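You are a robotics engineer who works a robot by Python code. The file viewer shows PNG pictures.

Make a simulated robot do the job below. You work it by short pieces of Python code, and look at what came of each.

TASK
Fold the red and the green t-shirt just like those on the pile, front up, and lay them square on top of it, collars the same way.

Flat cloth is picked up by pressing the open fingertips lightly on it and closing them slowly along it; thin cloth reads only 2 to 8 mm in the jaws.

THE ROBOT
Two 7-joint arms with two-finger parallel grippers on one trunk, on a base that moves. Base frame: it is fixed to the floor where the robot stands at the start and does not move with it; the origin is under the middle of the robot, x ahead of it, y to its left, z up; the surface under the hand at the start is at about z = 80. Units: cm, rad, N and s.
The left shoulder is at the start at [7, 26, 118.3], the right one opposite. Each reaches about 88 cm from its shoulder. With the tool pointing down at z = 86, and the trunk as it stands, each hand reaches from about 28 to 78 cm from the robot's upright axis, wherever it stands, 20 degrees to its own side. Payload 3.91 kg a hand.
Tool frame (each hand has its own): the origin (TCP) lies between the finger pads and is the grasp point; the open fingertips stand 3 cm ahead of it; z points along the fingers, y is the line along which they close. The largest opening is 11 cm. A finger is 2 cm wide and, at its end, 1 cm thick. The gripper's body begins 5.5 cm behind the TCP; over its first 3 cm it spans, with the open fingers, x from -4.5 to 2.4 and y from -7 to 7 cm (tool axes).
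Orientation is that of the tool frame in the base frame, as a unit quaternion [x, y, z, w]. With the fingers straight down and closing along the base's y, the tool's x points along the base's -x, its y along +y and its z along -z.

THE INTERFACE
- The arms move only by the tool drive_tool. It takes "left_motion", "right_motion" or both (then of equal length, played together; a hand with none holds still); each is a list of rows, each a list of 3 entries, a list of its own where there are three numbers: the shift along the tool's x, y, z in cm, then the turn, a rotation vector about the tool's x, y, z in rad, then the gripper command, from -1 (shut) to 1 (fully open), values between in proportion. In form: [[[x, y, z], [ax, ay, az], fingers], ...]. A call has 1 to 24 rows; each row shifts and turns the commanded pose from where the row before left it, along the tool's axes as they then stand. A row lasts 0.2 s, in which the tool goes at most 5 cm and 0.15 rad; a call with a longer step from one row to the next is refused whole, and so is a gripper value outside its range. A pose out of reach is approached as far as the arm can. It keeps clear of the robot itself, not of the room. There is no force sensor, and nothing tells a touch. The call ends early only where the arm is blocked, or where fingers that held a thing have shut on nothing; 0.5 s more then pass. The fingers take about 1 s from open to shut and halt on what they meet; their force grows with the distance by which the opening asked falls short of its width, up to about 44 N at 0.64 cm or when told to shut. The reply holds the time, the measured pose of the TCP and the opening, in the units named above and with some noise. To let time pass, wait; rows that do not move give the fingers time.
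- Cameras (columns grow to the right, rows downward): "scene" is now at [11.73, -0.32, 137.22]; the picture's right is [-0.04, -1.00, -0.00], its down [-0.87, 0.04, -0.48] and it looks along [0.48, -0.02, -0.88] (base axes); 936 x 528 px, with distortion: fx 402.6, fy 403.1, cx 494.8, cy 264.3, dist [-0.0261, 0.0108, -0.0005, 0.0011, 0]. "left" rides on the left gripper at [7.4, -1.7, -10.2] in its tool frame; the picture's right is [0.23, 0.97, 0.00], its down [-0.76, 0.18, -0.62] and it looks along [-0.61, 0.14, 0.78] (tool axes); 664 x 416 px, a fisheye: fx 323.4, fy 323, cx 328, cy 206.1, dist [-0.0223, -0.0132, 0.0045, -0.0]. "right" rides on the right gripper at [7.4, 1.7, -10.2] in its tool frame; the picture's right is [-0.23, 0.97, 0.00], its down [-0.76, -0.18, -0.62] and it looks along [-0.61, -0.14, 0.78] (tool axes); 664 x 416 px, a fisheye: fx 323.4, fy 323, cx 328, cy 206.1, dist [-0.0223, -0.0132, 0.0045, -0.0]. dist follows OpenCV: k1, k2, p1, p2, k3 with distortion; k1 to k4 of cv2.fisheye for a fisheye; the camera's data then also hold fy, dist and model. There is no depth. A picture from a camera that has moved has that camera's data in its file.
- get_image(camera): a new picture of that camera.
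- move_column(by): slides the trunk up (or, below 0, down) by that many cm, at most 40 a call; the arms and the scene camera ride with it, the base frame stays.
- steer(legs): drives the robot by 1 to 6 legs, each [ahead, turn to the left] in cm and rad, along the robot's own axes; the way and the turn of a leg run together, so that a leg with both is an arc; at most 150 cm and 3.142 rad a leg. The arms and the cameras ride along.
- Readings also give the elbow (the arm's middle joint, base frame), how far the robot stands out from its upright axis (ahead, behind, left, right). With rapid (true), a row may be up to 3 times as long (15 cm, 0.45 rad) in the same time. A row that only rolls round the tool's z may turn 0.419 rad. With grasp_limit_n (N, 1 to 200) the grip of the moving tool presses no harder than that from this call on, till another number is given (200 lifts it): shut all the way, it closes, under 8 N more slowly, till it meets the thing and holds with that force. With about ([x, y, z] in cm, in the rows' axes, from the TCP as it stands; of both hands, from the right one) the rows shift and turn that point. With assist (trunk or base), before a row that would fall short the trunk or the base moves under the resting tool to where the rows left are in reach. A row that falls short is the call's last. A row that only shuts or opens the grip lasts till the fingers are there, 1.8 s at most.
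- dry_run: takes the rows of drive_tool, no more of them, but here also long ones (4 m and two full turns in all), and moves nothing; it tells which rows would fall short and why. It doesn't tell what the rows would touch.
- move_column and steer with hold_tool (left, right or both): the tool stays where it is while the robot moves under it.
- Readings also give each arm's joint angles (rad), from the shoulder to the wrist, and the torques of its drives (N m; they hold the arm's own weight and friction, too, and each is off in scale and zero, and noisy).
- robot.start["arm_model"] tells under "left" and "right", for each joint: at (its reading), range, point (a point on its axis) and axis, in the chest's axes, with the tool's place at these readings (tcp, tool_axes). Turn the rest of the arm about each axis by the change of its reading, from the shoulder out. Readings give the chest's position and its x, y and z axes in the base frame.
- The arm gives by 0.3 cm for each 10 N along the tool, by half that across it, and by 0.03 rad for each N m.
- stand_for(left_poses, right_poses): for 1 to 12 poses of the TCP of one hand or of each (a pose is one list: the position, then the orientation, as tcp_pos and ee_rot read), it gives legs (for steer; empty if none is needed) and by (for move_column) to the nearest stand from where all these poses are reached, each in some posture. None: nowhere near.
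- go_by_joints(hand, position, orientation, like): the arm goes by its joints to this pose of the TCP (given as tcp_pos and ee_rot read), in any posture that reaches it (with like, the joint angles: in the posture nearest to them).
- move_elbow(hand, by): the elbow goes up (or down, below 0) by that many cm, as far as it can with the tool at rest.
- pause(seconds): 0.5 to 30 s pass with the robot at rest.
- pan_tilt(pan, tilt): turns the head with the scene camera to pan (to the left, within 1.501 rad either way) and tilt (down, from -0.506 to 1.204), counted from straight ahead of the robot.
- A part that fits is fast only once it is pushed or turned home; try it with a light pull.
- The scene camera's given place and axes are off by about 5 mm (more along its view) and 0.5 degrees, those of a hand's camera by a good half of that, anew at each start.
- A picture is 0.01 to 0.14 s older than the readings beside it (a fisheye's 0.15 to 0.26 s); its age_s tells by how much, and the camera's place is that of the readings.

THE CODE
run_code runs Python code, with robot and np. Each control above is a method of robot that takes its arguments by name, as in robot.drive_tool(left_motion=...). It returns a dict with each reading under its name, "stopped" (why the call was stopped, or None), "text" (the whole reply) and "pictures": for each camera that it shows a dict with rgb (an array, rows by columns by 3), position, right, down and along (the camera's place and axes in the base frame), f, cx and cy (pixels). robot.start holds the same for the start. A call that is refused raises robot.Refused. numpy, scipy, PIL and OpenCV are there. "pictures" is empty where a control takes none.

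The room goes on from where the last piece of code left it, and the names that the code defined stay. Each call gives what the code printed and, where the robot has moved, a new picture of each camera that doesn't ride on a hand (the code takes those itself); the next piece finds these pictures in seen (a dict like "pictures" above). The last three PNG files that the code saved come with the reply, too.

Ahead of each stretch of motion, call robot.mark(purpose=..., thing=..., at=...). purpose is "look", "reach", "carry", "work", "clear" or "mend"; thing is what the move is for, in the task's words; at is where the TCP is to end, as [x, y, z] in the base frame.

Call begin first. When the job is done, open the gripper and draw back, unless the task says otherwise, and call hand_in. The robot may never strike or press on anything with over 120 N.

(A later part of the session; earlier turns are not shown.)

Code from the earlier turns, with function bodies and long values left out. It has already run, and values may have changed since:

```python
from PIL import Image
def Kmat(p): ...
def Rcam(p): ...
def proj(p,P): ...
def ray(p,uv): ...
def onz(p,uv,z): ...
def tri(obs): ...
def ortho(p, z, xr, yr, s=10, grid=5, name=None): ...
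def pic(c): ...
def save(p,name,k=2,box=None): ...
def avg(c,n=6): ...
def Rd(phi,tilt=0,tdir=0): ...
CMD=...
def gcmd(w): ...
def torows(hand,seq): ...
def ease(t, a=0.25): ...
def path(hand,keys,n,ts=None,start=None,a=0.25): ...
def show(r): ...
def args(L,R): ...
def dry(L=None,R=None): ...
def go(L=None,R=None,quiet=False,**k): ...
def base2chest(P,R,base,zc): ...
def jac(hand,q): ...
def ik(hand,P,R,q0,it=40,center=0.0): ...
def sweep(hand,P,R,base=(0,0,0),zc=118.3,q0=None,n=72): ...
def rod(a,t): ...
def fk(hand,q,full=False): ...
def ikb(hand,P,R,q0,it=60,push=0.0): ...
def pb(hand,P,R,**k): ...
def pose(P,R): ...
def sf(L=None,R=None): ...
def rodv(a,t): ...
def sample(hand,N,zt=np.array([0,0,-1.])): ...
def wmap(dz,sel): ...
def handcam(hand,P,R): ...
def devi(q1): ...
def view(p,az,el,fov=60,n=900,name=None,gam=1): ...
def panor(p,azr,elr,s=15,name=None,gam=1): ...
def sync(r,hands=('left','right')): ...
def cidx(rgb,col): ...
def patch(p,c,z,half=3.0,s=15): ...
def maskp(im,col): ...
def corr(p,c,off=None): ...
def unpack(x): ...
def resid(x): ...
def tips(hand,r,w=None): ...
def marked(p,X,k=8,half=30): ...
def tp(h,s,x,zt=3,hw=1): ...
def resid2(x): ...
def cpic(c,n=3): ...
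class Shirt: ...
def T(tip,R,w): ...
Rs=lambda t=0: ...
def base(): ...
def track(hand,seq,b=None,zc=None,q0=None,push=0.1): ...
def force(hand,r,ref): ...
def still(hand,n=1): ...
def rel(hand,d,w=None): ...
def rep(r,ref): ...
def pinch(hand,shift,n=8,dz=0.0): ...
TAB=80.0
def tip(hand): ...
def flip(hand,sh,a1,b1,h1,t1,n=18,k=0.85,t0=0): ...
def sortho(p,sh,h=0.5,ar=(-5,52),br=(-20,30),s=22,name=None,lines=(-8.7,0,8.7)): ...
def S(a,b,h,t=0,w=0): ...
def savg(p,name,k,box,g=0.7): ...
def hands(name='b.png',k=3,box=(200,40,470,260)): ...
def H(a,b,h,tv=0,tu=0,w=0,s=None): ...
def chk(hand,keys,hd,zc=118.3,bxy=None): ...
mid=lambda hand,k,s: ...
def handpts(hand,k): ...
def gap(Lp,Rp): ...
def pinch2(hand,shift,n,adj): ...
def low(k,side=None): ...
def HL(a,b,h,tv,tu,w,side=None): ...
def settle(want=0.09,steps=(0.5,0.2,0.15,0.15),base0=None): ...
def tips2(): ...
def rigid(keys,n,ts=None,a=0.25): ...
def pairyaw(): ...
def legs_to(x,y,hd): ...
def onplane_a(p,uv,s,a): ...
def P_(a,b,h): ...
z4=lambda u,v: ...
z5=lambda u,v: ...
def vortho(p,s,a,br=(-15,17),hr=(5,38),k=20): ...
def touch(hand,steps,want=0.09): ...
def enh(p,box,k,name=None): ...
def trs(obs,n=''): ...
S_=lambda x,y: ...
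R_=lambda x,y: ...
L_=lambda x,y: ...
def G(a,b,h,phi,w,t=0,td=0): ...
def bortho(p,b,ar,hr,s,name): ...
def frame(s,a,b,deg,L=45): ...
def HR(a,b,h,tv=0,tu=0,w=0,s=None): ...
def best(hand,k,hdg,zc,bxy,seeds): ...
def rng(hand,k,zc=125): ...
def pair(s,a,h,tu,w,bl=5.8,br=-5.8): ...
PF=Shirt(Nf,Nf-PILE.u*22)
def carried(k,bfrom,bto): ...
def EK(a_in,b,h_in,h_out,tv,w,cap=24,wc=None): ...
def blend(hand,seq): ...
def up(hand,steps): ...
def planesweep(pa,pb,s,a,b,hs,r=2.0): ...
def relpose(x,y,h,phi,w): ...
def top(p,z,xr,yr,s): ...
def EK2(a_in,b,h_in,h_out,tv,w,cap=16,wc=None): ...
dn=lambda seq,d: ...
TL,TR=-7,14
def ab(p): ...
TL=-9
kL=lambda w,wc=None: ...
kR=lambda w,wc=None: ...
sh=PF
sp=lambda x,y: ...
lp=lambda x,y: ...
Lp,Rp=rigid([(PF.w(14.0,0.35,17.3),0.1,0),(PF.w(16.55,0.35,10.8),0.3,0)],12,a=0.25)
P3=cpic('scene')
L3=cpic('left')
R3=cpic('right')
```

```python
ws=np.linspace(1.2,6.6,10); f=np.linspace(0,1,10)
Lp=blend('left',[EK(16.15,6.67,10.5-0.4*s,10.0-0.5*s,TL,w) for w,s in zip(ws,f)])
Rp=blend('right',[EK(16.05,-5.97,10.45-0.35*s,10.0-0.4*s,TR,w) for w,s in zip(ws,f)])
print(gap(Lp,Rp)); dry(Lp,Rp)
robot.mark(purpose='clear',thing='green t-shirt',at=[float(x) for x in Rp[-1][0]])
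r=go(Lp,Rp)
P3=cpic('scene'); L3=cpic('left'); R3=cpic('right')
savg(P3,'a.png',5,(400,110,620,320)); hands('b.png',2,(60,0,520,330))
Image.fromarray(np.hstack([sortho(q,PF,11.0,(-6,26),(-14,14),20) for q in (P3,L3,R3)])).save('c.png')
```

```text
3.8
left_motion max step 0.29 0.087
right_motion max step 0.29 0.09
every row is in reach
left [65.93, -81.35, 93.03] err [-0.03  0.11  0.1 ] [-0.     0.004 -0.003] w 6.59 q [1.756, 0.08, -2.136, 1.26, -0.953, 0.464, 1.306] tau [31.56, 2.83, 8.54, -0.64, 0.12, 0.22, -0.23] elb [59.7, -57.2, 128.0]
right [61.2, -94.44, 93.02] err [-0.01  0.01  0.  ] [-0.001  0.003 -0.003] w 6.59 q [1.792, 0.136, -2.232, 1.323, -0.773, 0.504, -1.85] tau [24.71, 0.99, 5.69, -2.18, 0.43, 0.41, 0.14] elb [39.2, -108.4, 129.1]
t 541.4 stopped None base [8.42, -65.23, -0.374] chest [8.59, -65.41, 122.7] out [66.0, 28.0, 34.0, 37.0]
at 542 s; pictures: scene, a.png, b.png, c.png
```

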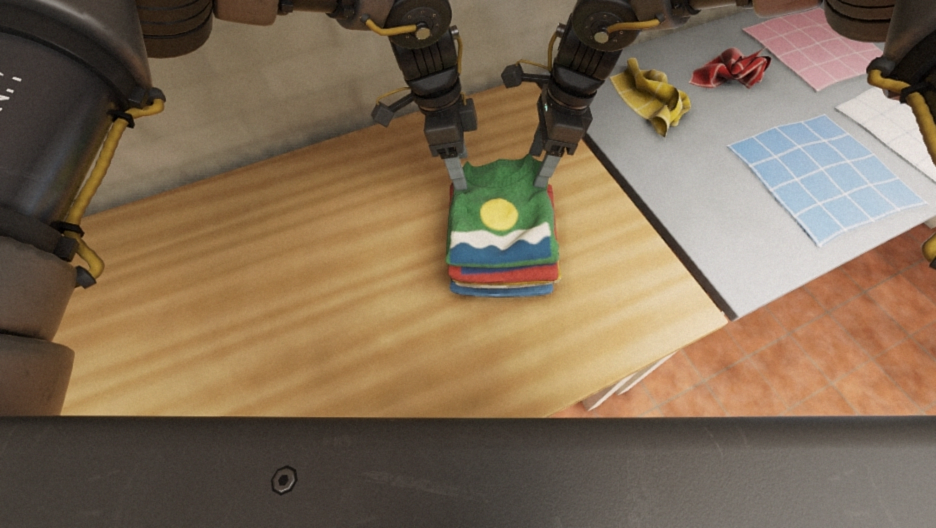

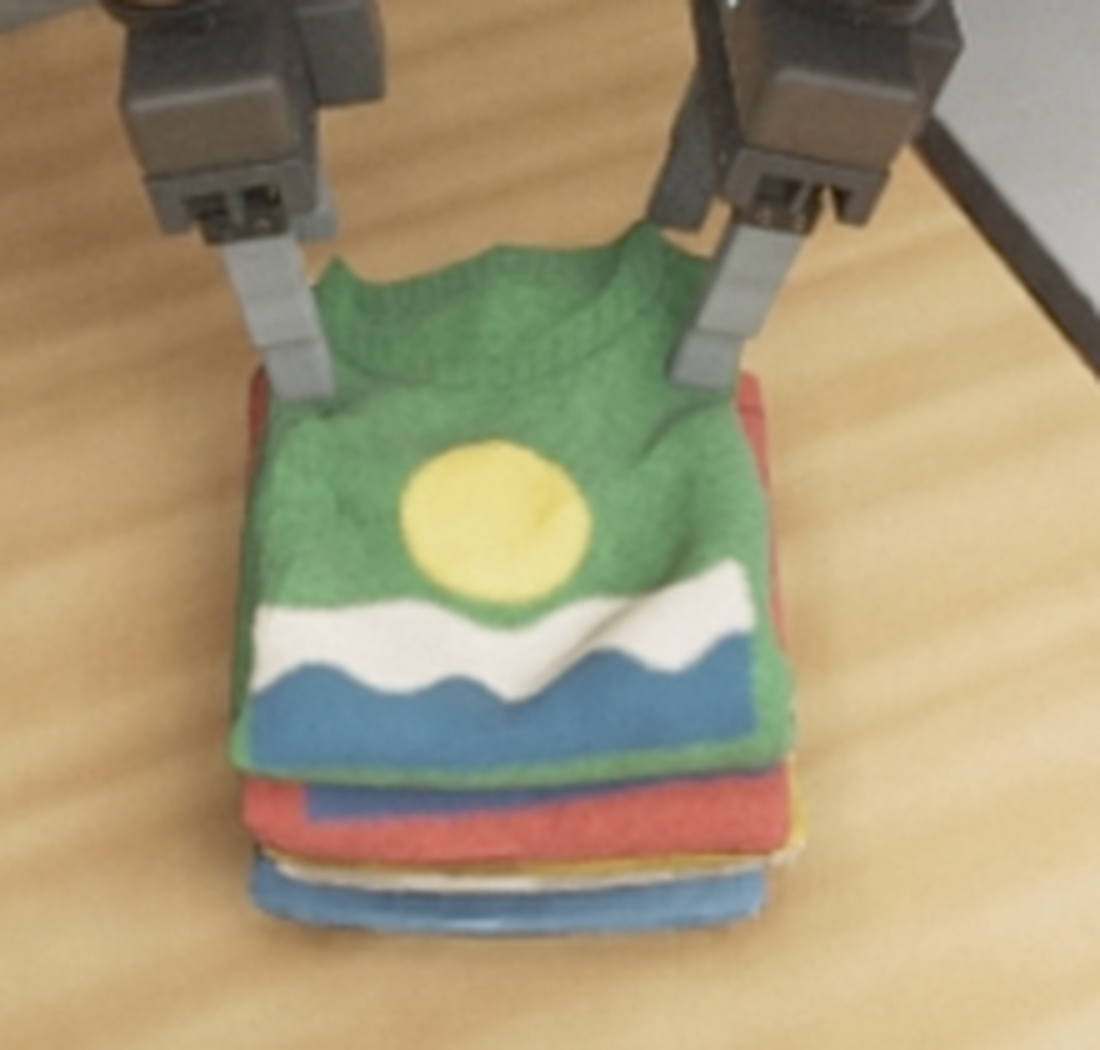

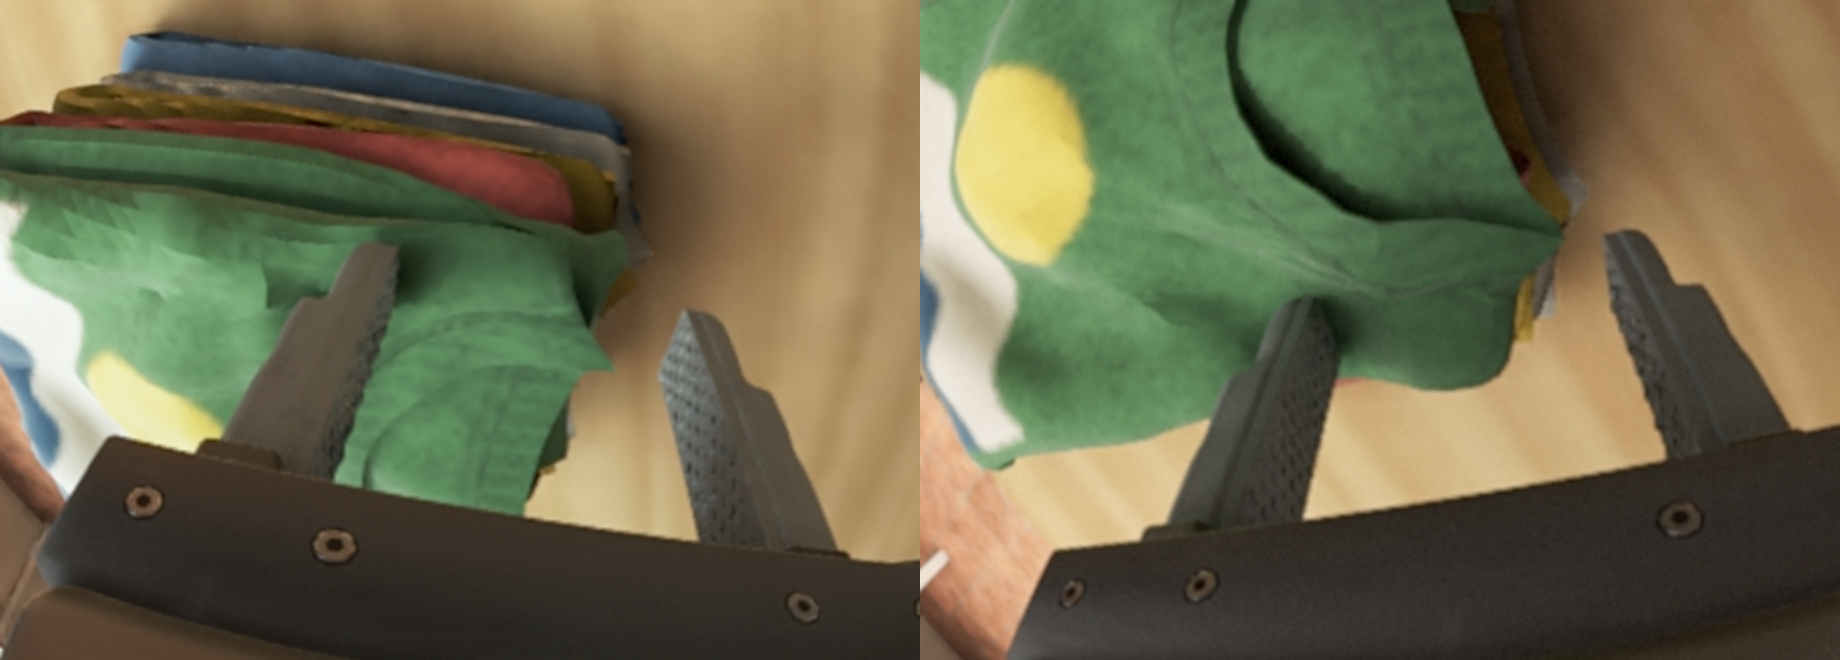

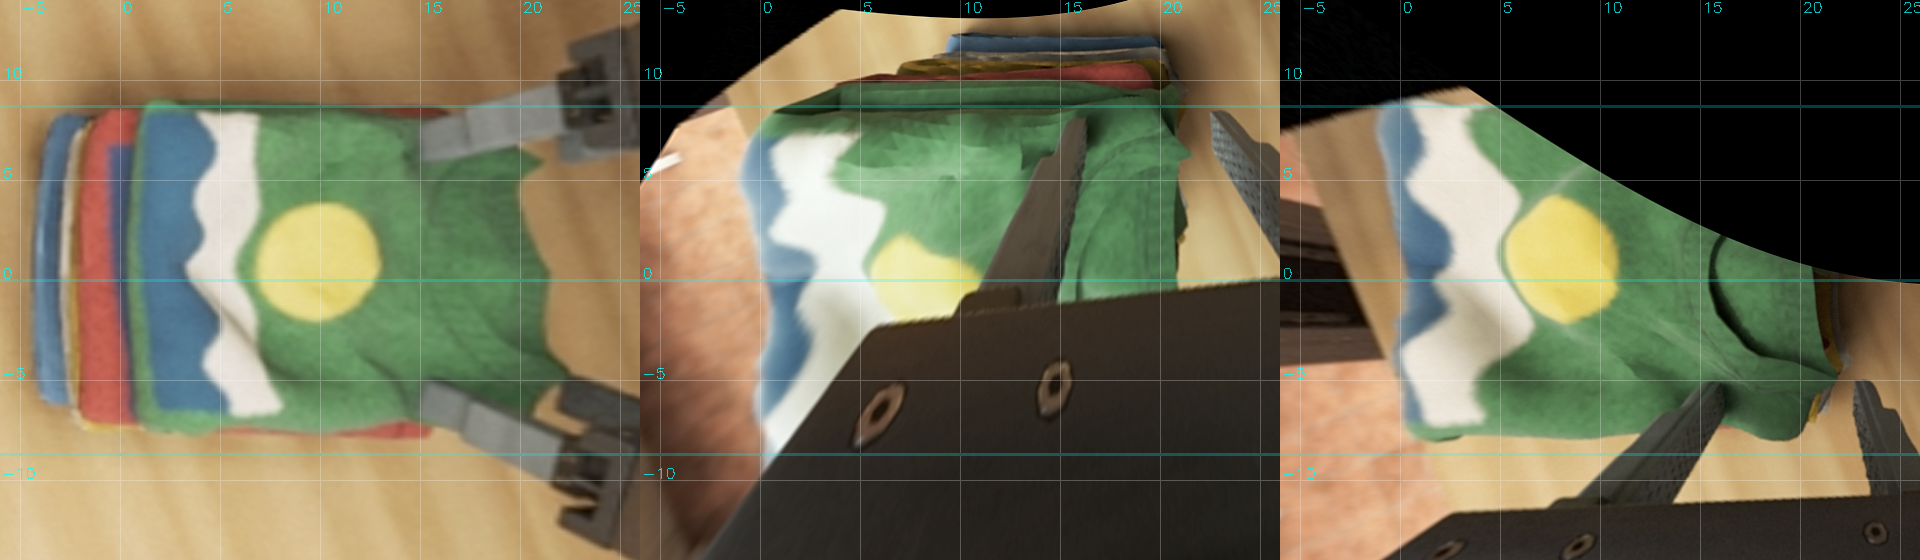

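```python
print(ab(tip('left')),ab(tip('right')),CMD['left'][2],CMD['right'][2])
Lp=path('left',up('left',[(0.2,0.1,2.0,6.6),(0,1.2,6.5,7.5),(-4,6,13,9)]),11)
Rp=path('right',up('right',[(0.2,-0.1,2.0,6.6),(0,-1.2,6.5,7.5),(-4,-6,13,9)]),11)
print(gap(Lp,Rp)); dry(Lp,Rp)
robot.mark(purpose='clear',thing='green t-shirt',at=[float(x) for x in Rp[-1][0]])
r=go(Lp,Rp)
P3=cpic('scene'); L3=cpic('left'); R3=cpic('right')
savg(P3,'a.png',5,(400,110,620,320)); hands('b.png',1.5,(0,0,664,330))
Image.fromarray(np.hstack([sortho(q,PF,12.0,(-6,26),(-14,14),20) for q in (P3,L3,R3)])).save('c.png')
```

```text
[19.44  6.67  9.98] [19.34 -5.97 10.11] 6.6 6.6
3.9
left_motion max step 1.96 0.0
right_motion max step 1.97 0.0
every row is in reach
left [64.17, -74.47, 106.04] err [-0.02 -0.01  0.11] [ 0.     0.004 -0.001] w 9.1 q [2.018, 0.298, -2.032, 1.593, -1.087, 0.538, 1.377] tau [27.01, -0.23, 9.95, -1.49, 0.09, 0.41, -0.26] elb [59.3, -48.4, 137.4]
right [55.41, -98.76, 106.01] err [-0.02  0.01 -0.01] [-0.002 -0.003 -0.006] w 9.1 q [2.073, 0.349, -2.166, 1.623, -0.894, 0.583, -1.813] tau [21.35, -0.15, 5.92, -2.48, 0.47, 0.4, 0.15] elb [32.1, -114.0, 138.6]
t 545.1 stopped None base [8.42, -65.23, -0.374] chest [8.6, -65.43, 122.61] out [62.0, 28.0, 42.0, 44.0]
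at 545 s; pictures: scene, a.png, b.png, c.png
```

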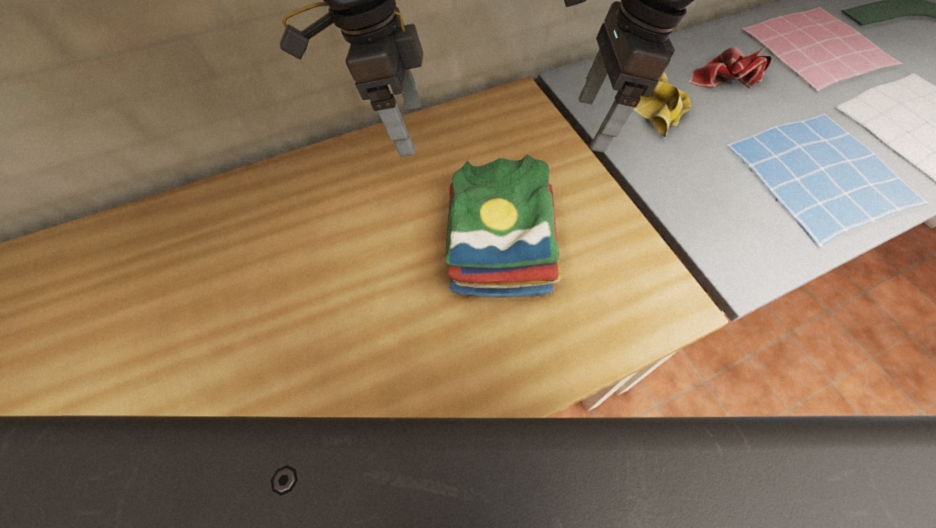

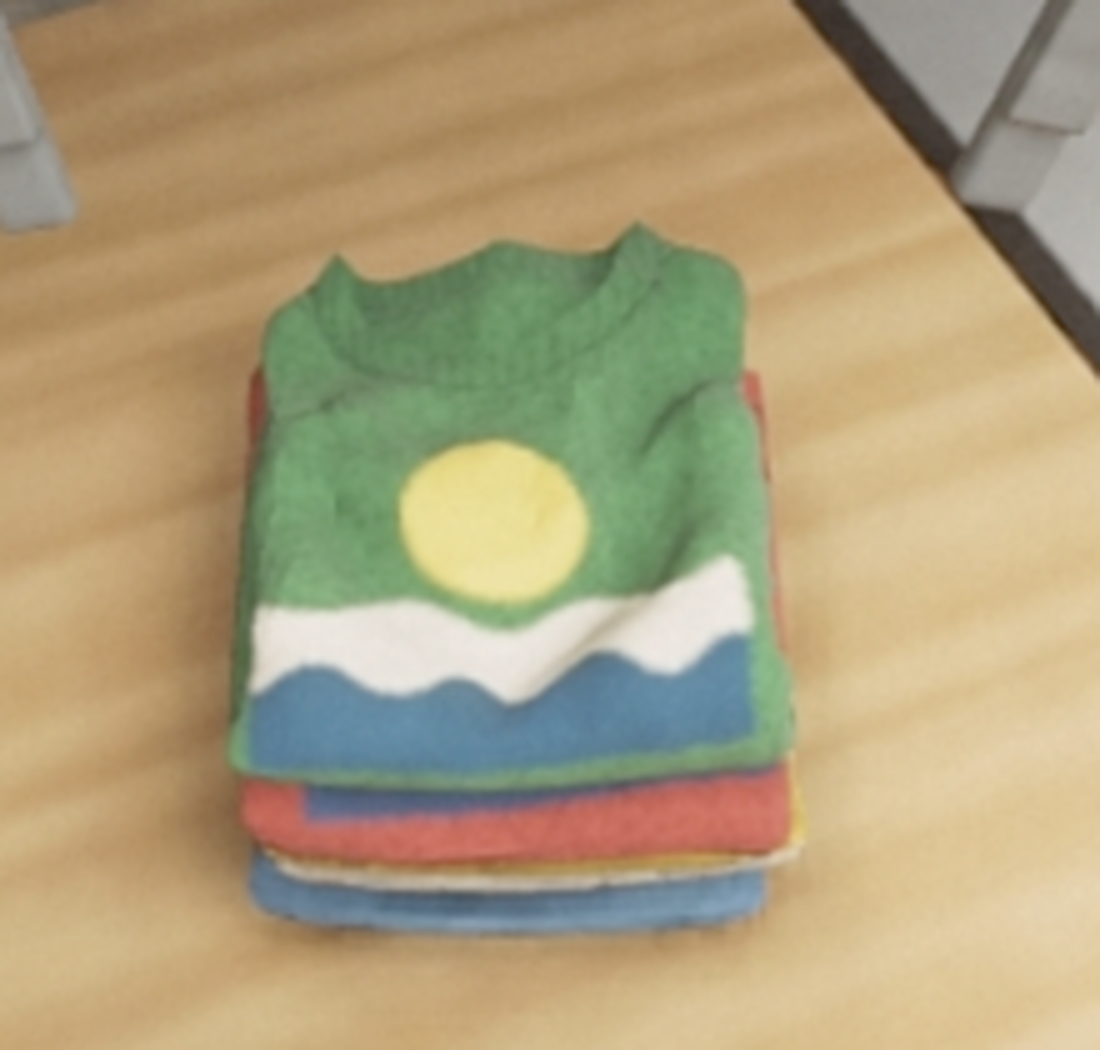

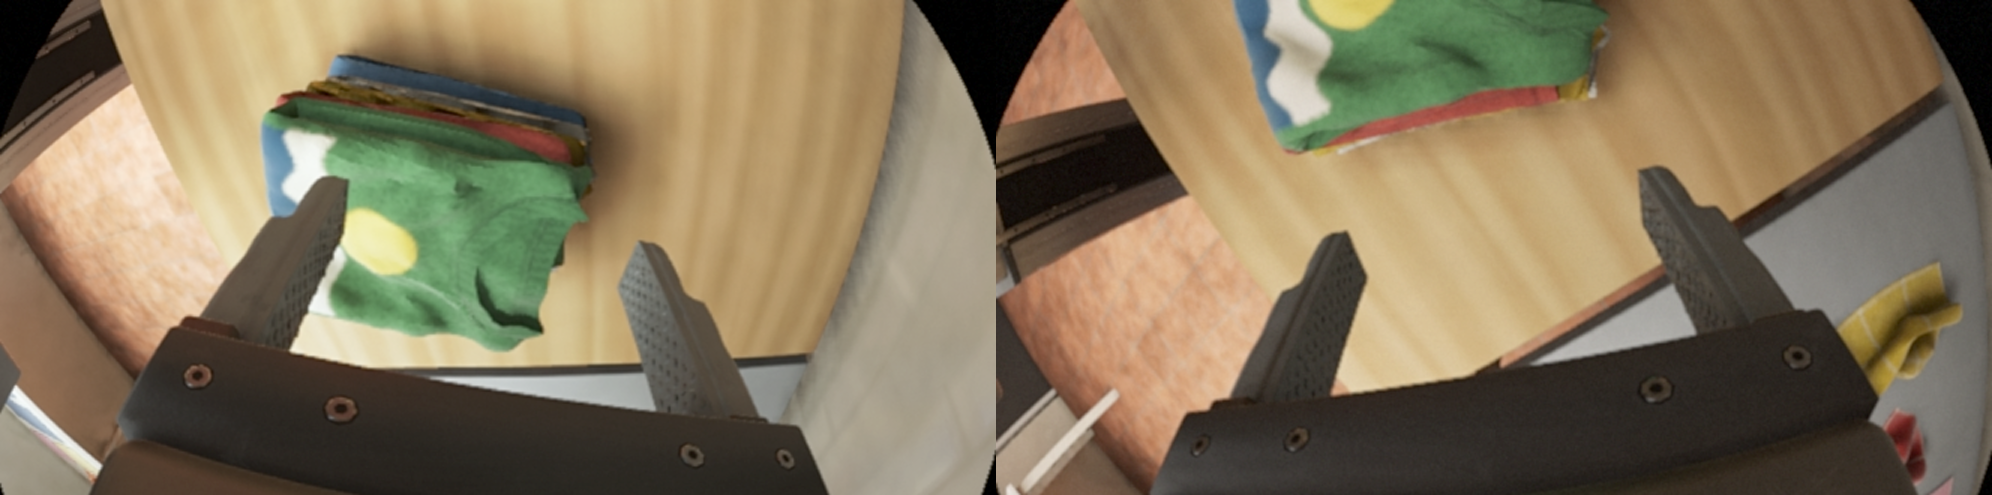

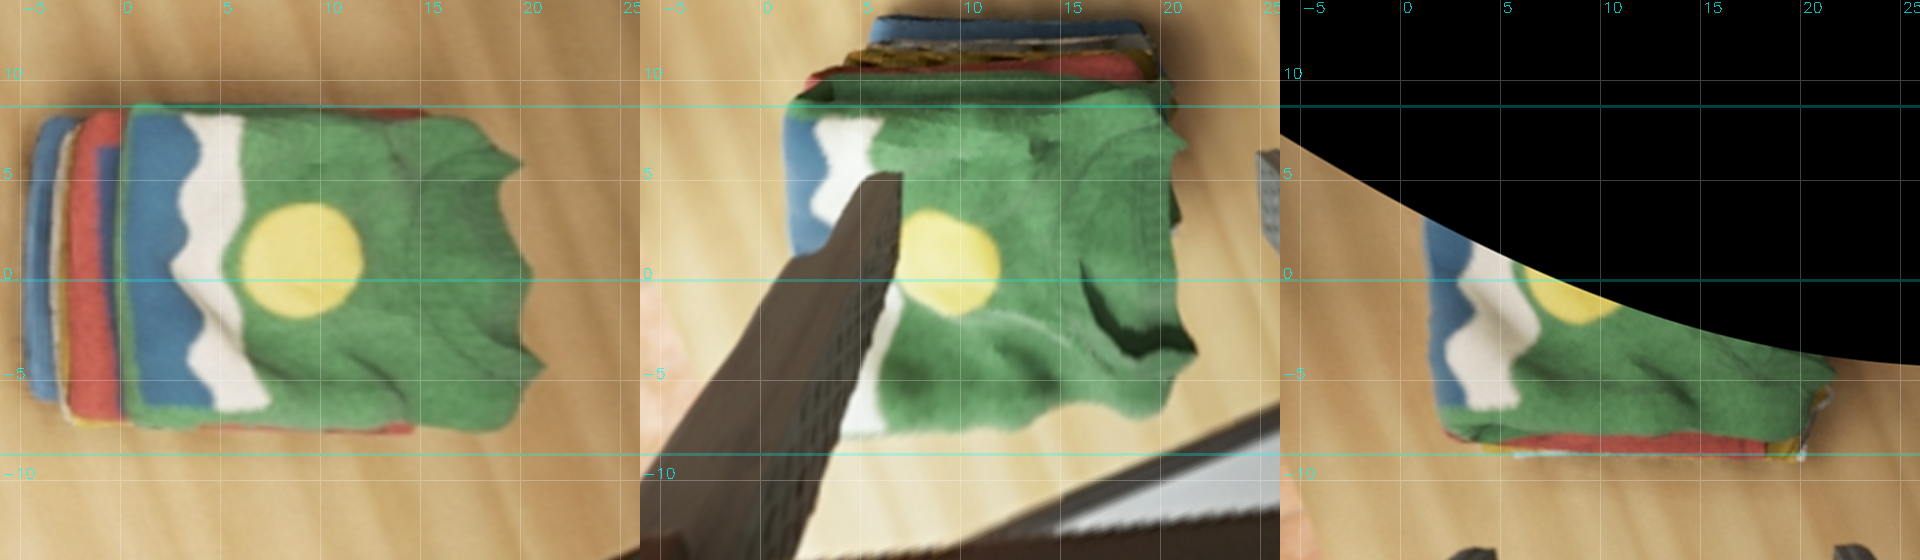

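```python
P0=P3
r=robot.pause(seconds=3)
P3=cpic('scene'); L3=cpic('left'); R3=cpic('right')
d=np.abs(P3['rgb'][150:300,440:570].astype(float)-P0['rgb'][150:300,440:570]); print('change',d.mean().round(2),np.percentile(d,99).round(1))
sp=lambda x,y:(400+x/5,110+y/5); lp=lambda x,y:(x/1.5,y/1.5); rp=lambda x,y:((x-996)/1.5,y/1.5)
trs([(P3,sp(337,255)),(L3,lp(587,220))],'left collar point')
trs([(P3,sp(638,222)),(L3,lp(543,335)),(R3,rp(1609,14))],'right collar point')
trs([(P3,sp(232,755)),(L3,lp(265,115))],'left fold corner')
trs([(P3,sp(790,750)),(R3,rp(1282,142))],'right fold corner')
trs([(P3,sp(494,520)),(L3,lp(379,241))],'sun')
savg(L3,'b.png',5,(150,20,420,250)); savg(P3,'a.png',6,(420,135,590,310))
```

```text
change 1.55 6.0
left collar point [21.7  5.8] h 10.4 [array([ 0.4, -0.6]), array([-0.5, -1.1])]
right collar point [22.  -4.6] h 11.3 [array([ 0.3, -0.6]), array([-1. , -1.1]), array([ 0.8, -0.3])]
left fold corner [1.2 8.7] h 11.7 [array([ 0.6, -0.4]), array([-0.4, -1. ])]
right fold corner [ 1.4 -7.3] h 10.6 [array([-1.7, -0.2]), array([0.1, 2.5])]
sun [9.3 0.9] h 11.6 [array([ 0.2, -0.3]), array([-0.2, -0.5])]
at 548 s; pictures: scene, b.png, a.png
```

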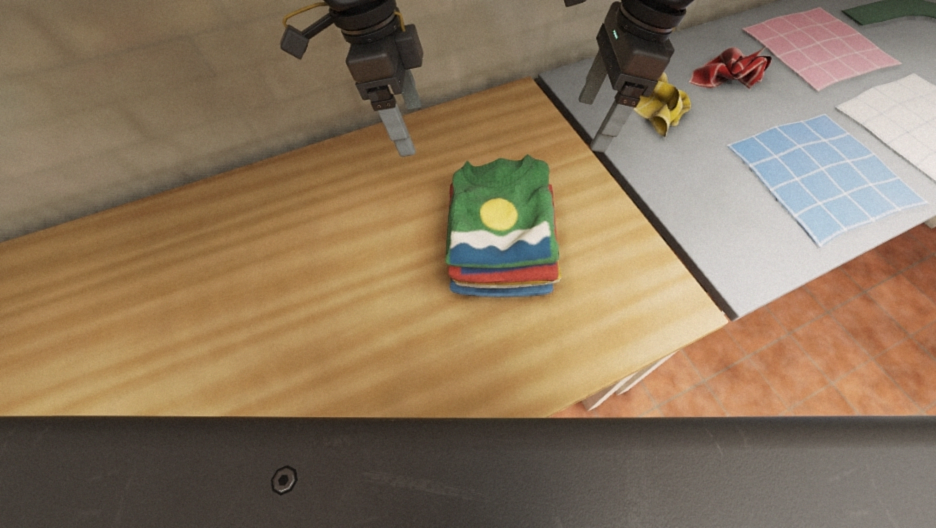

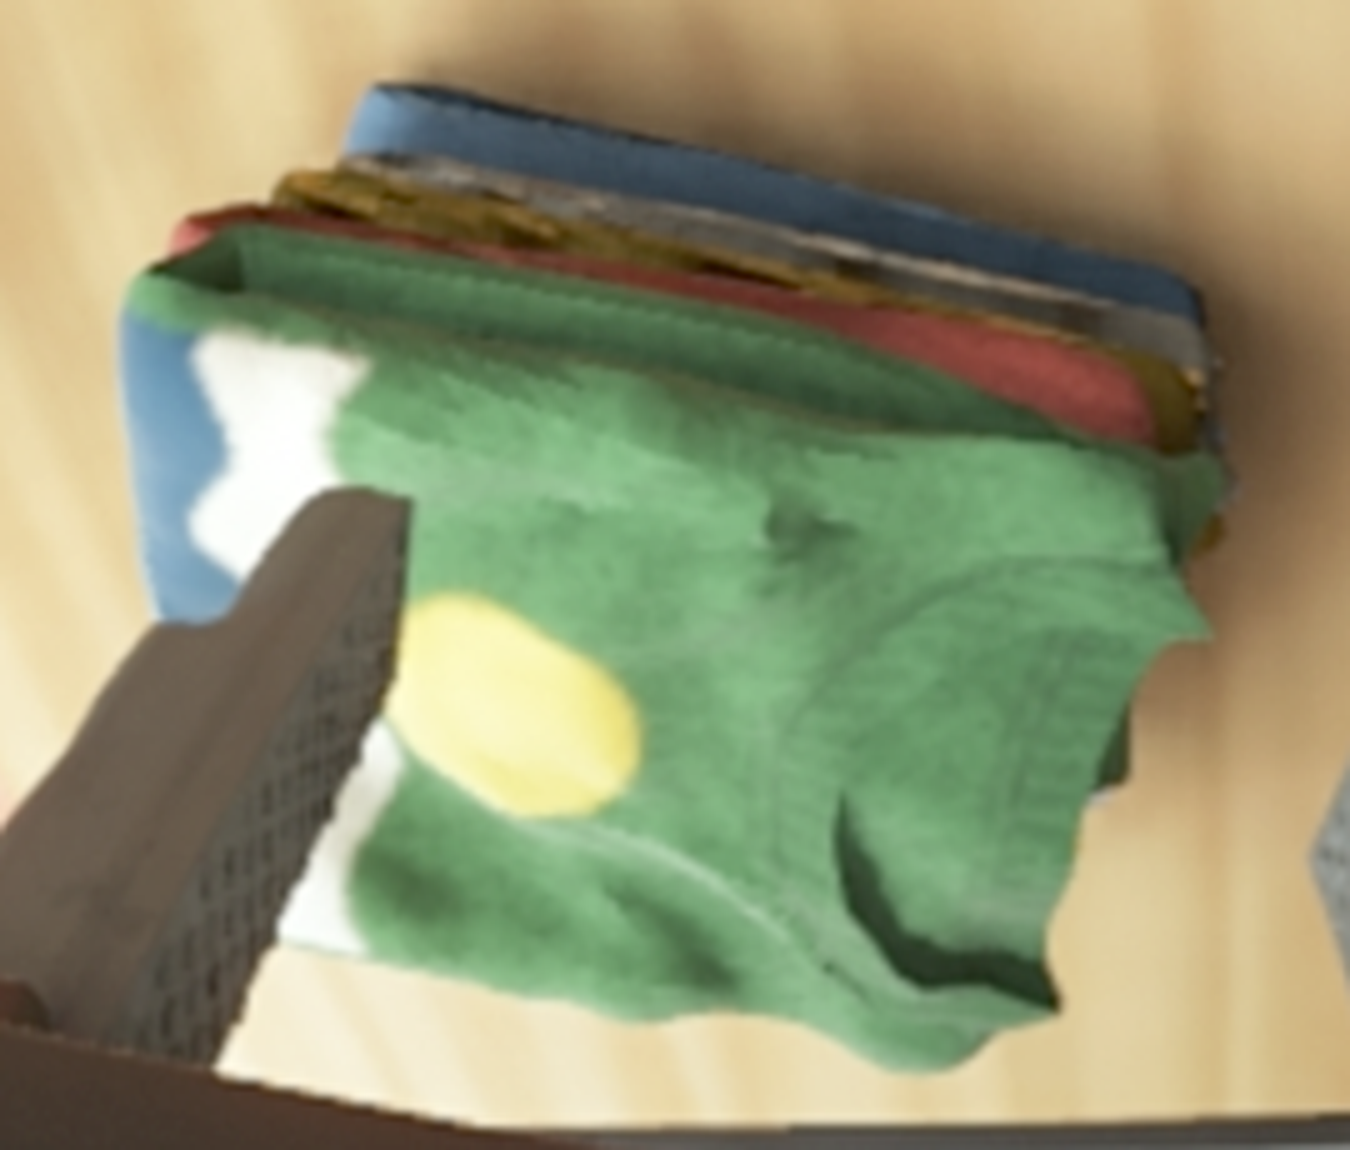

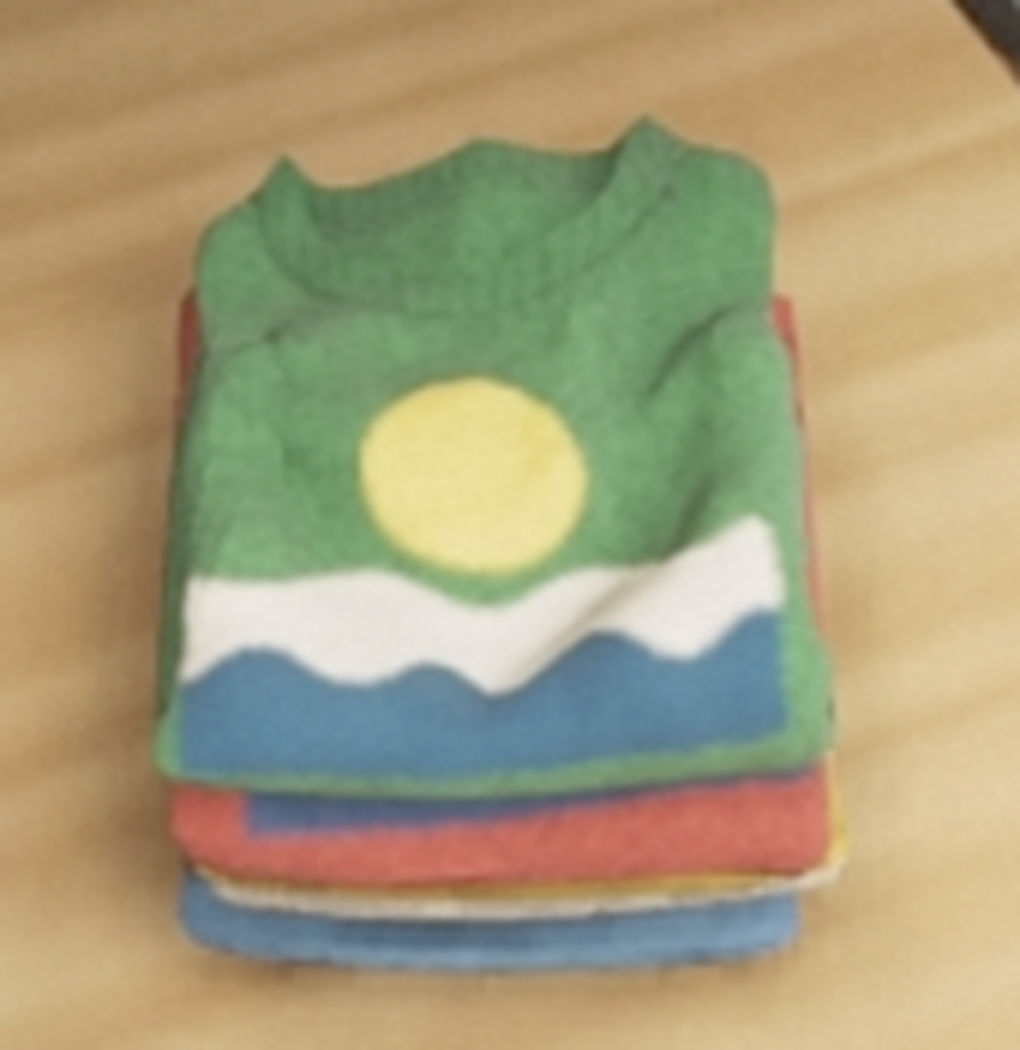

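Request:
hand_in()

```text
Handed in.
```

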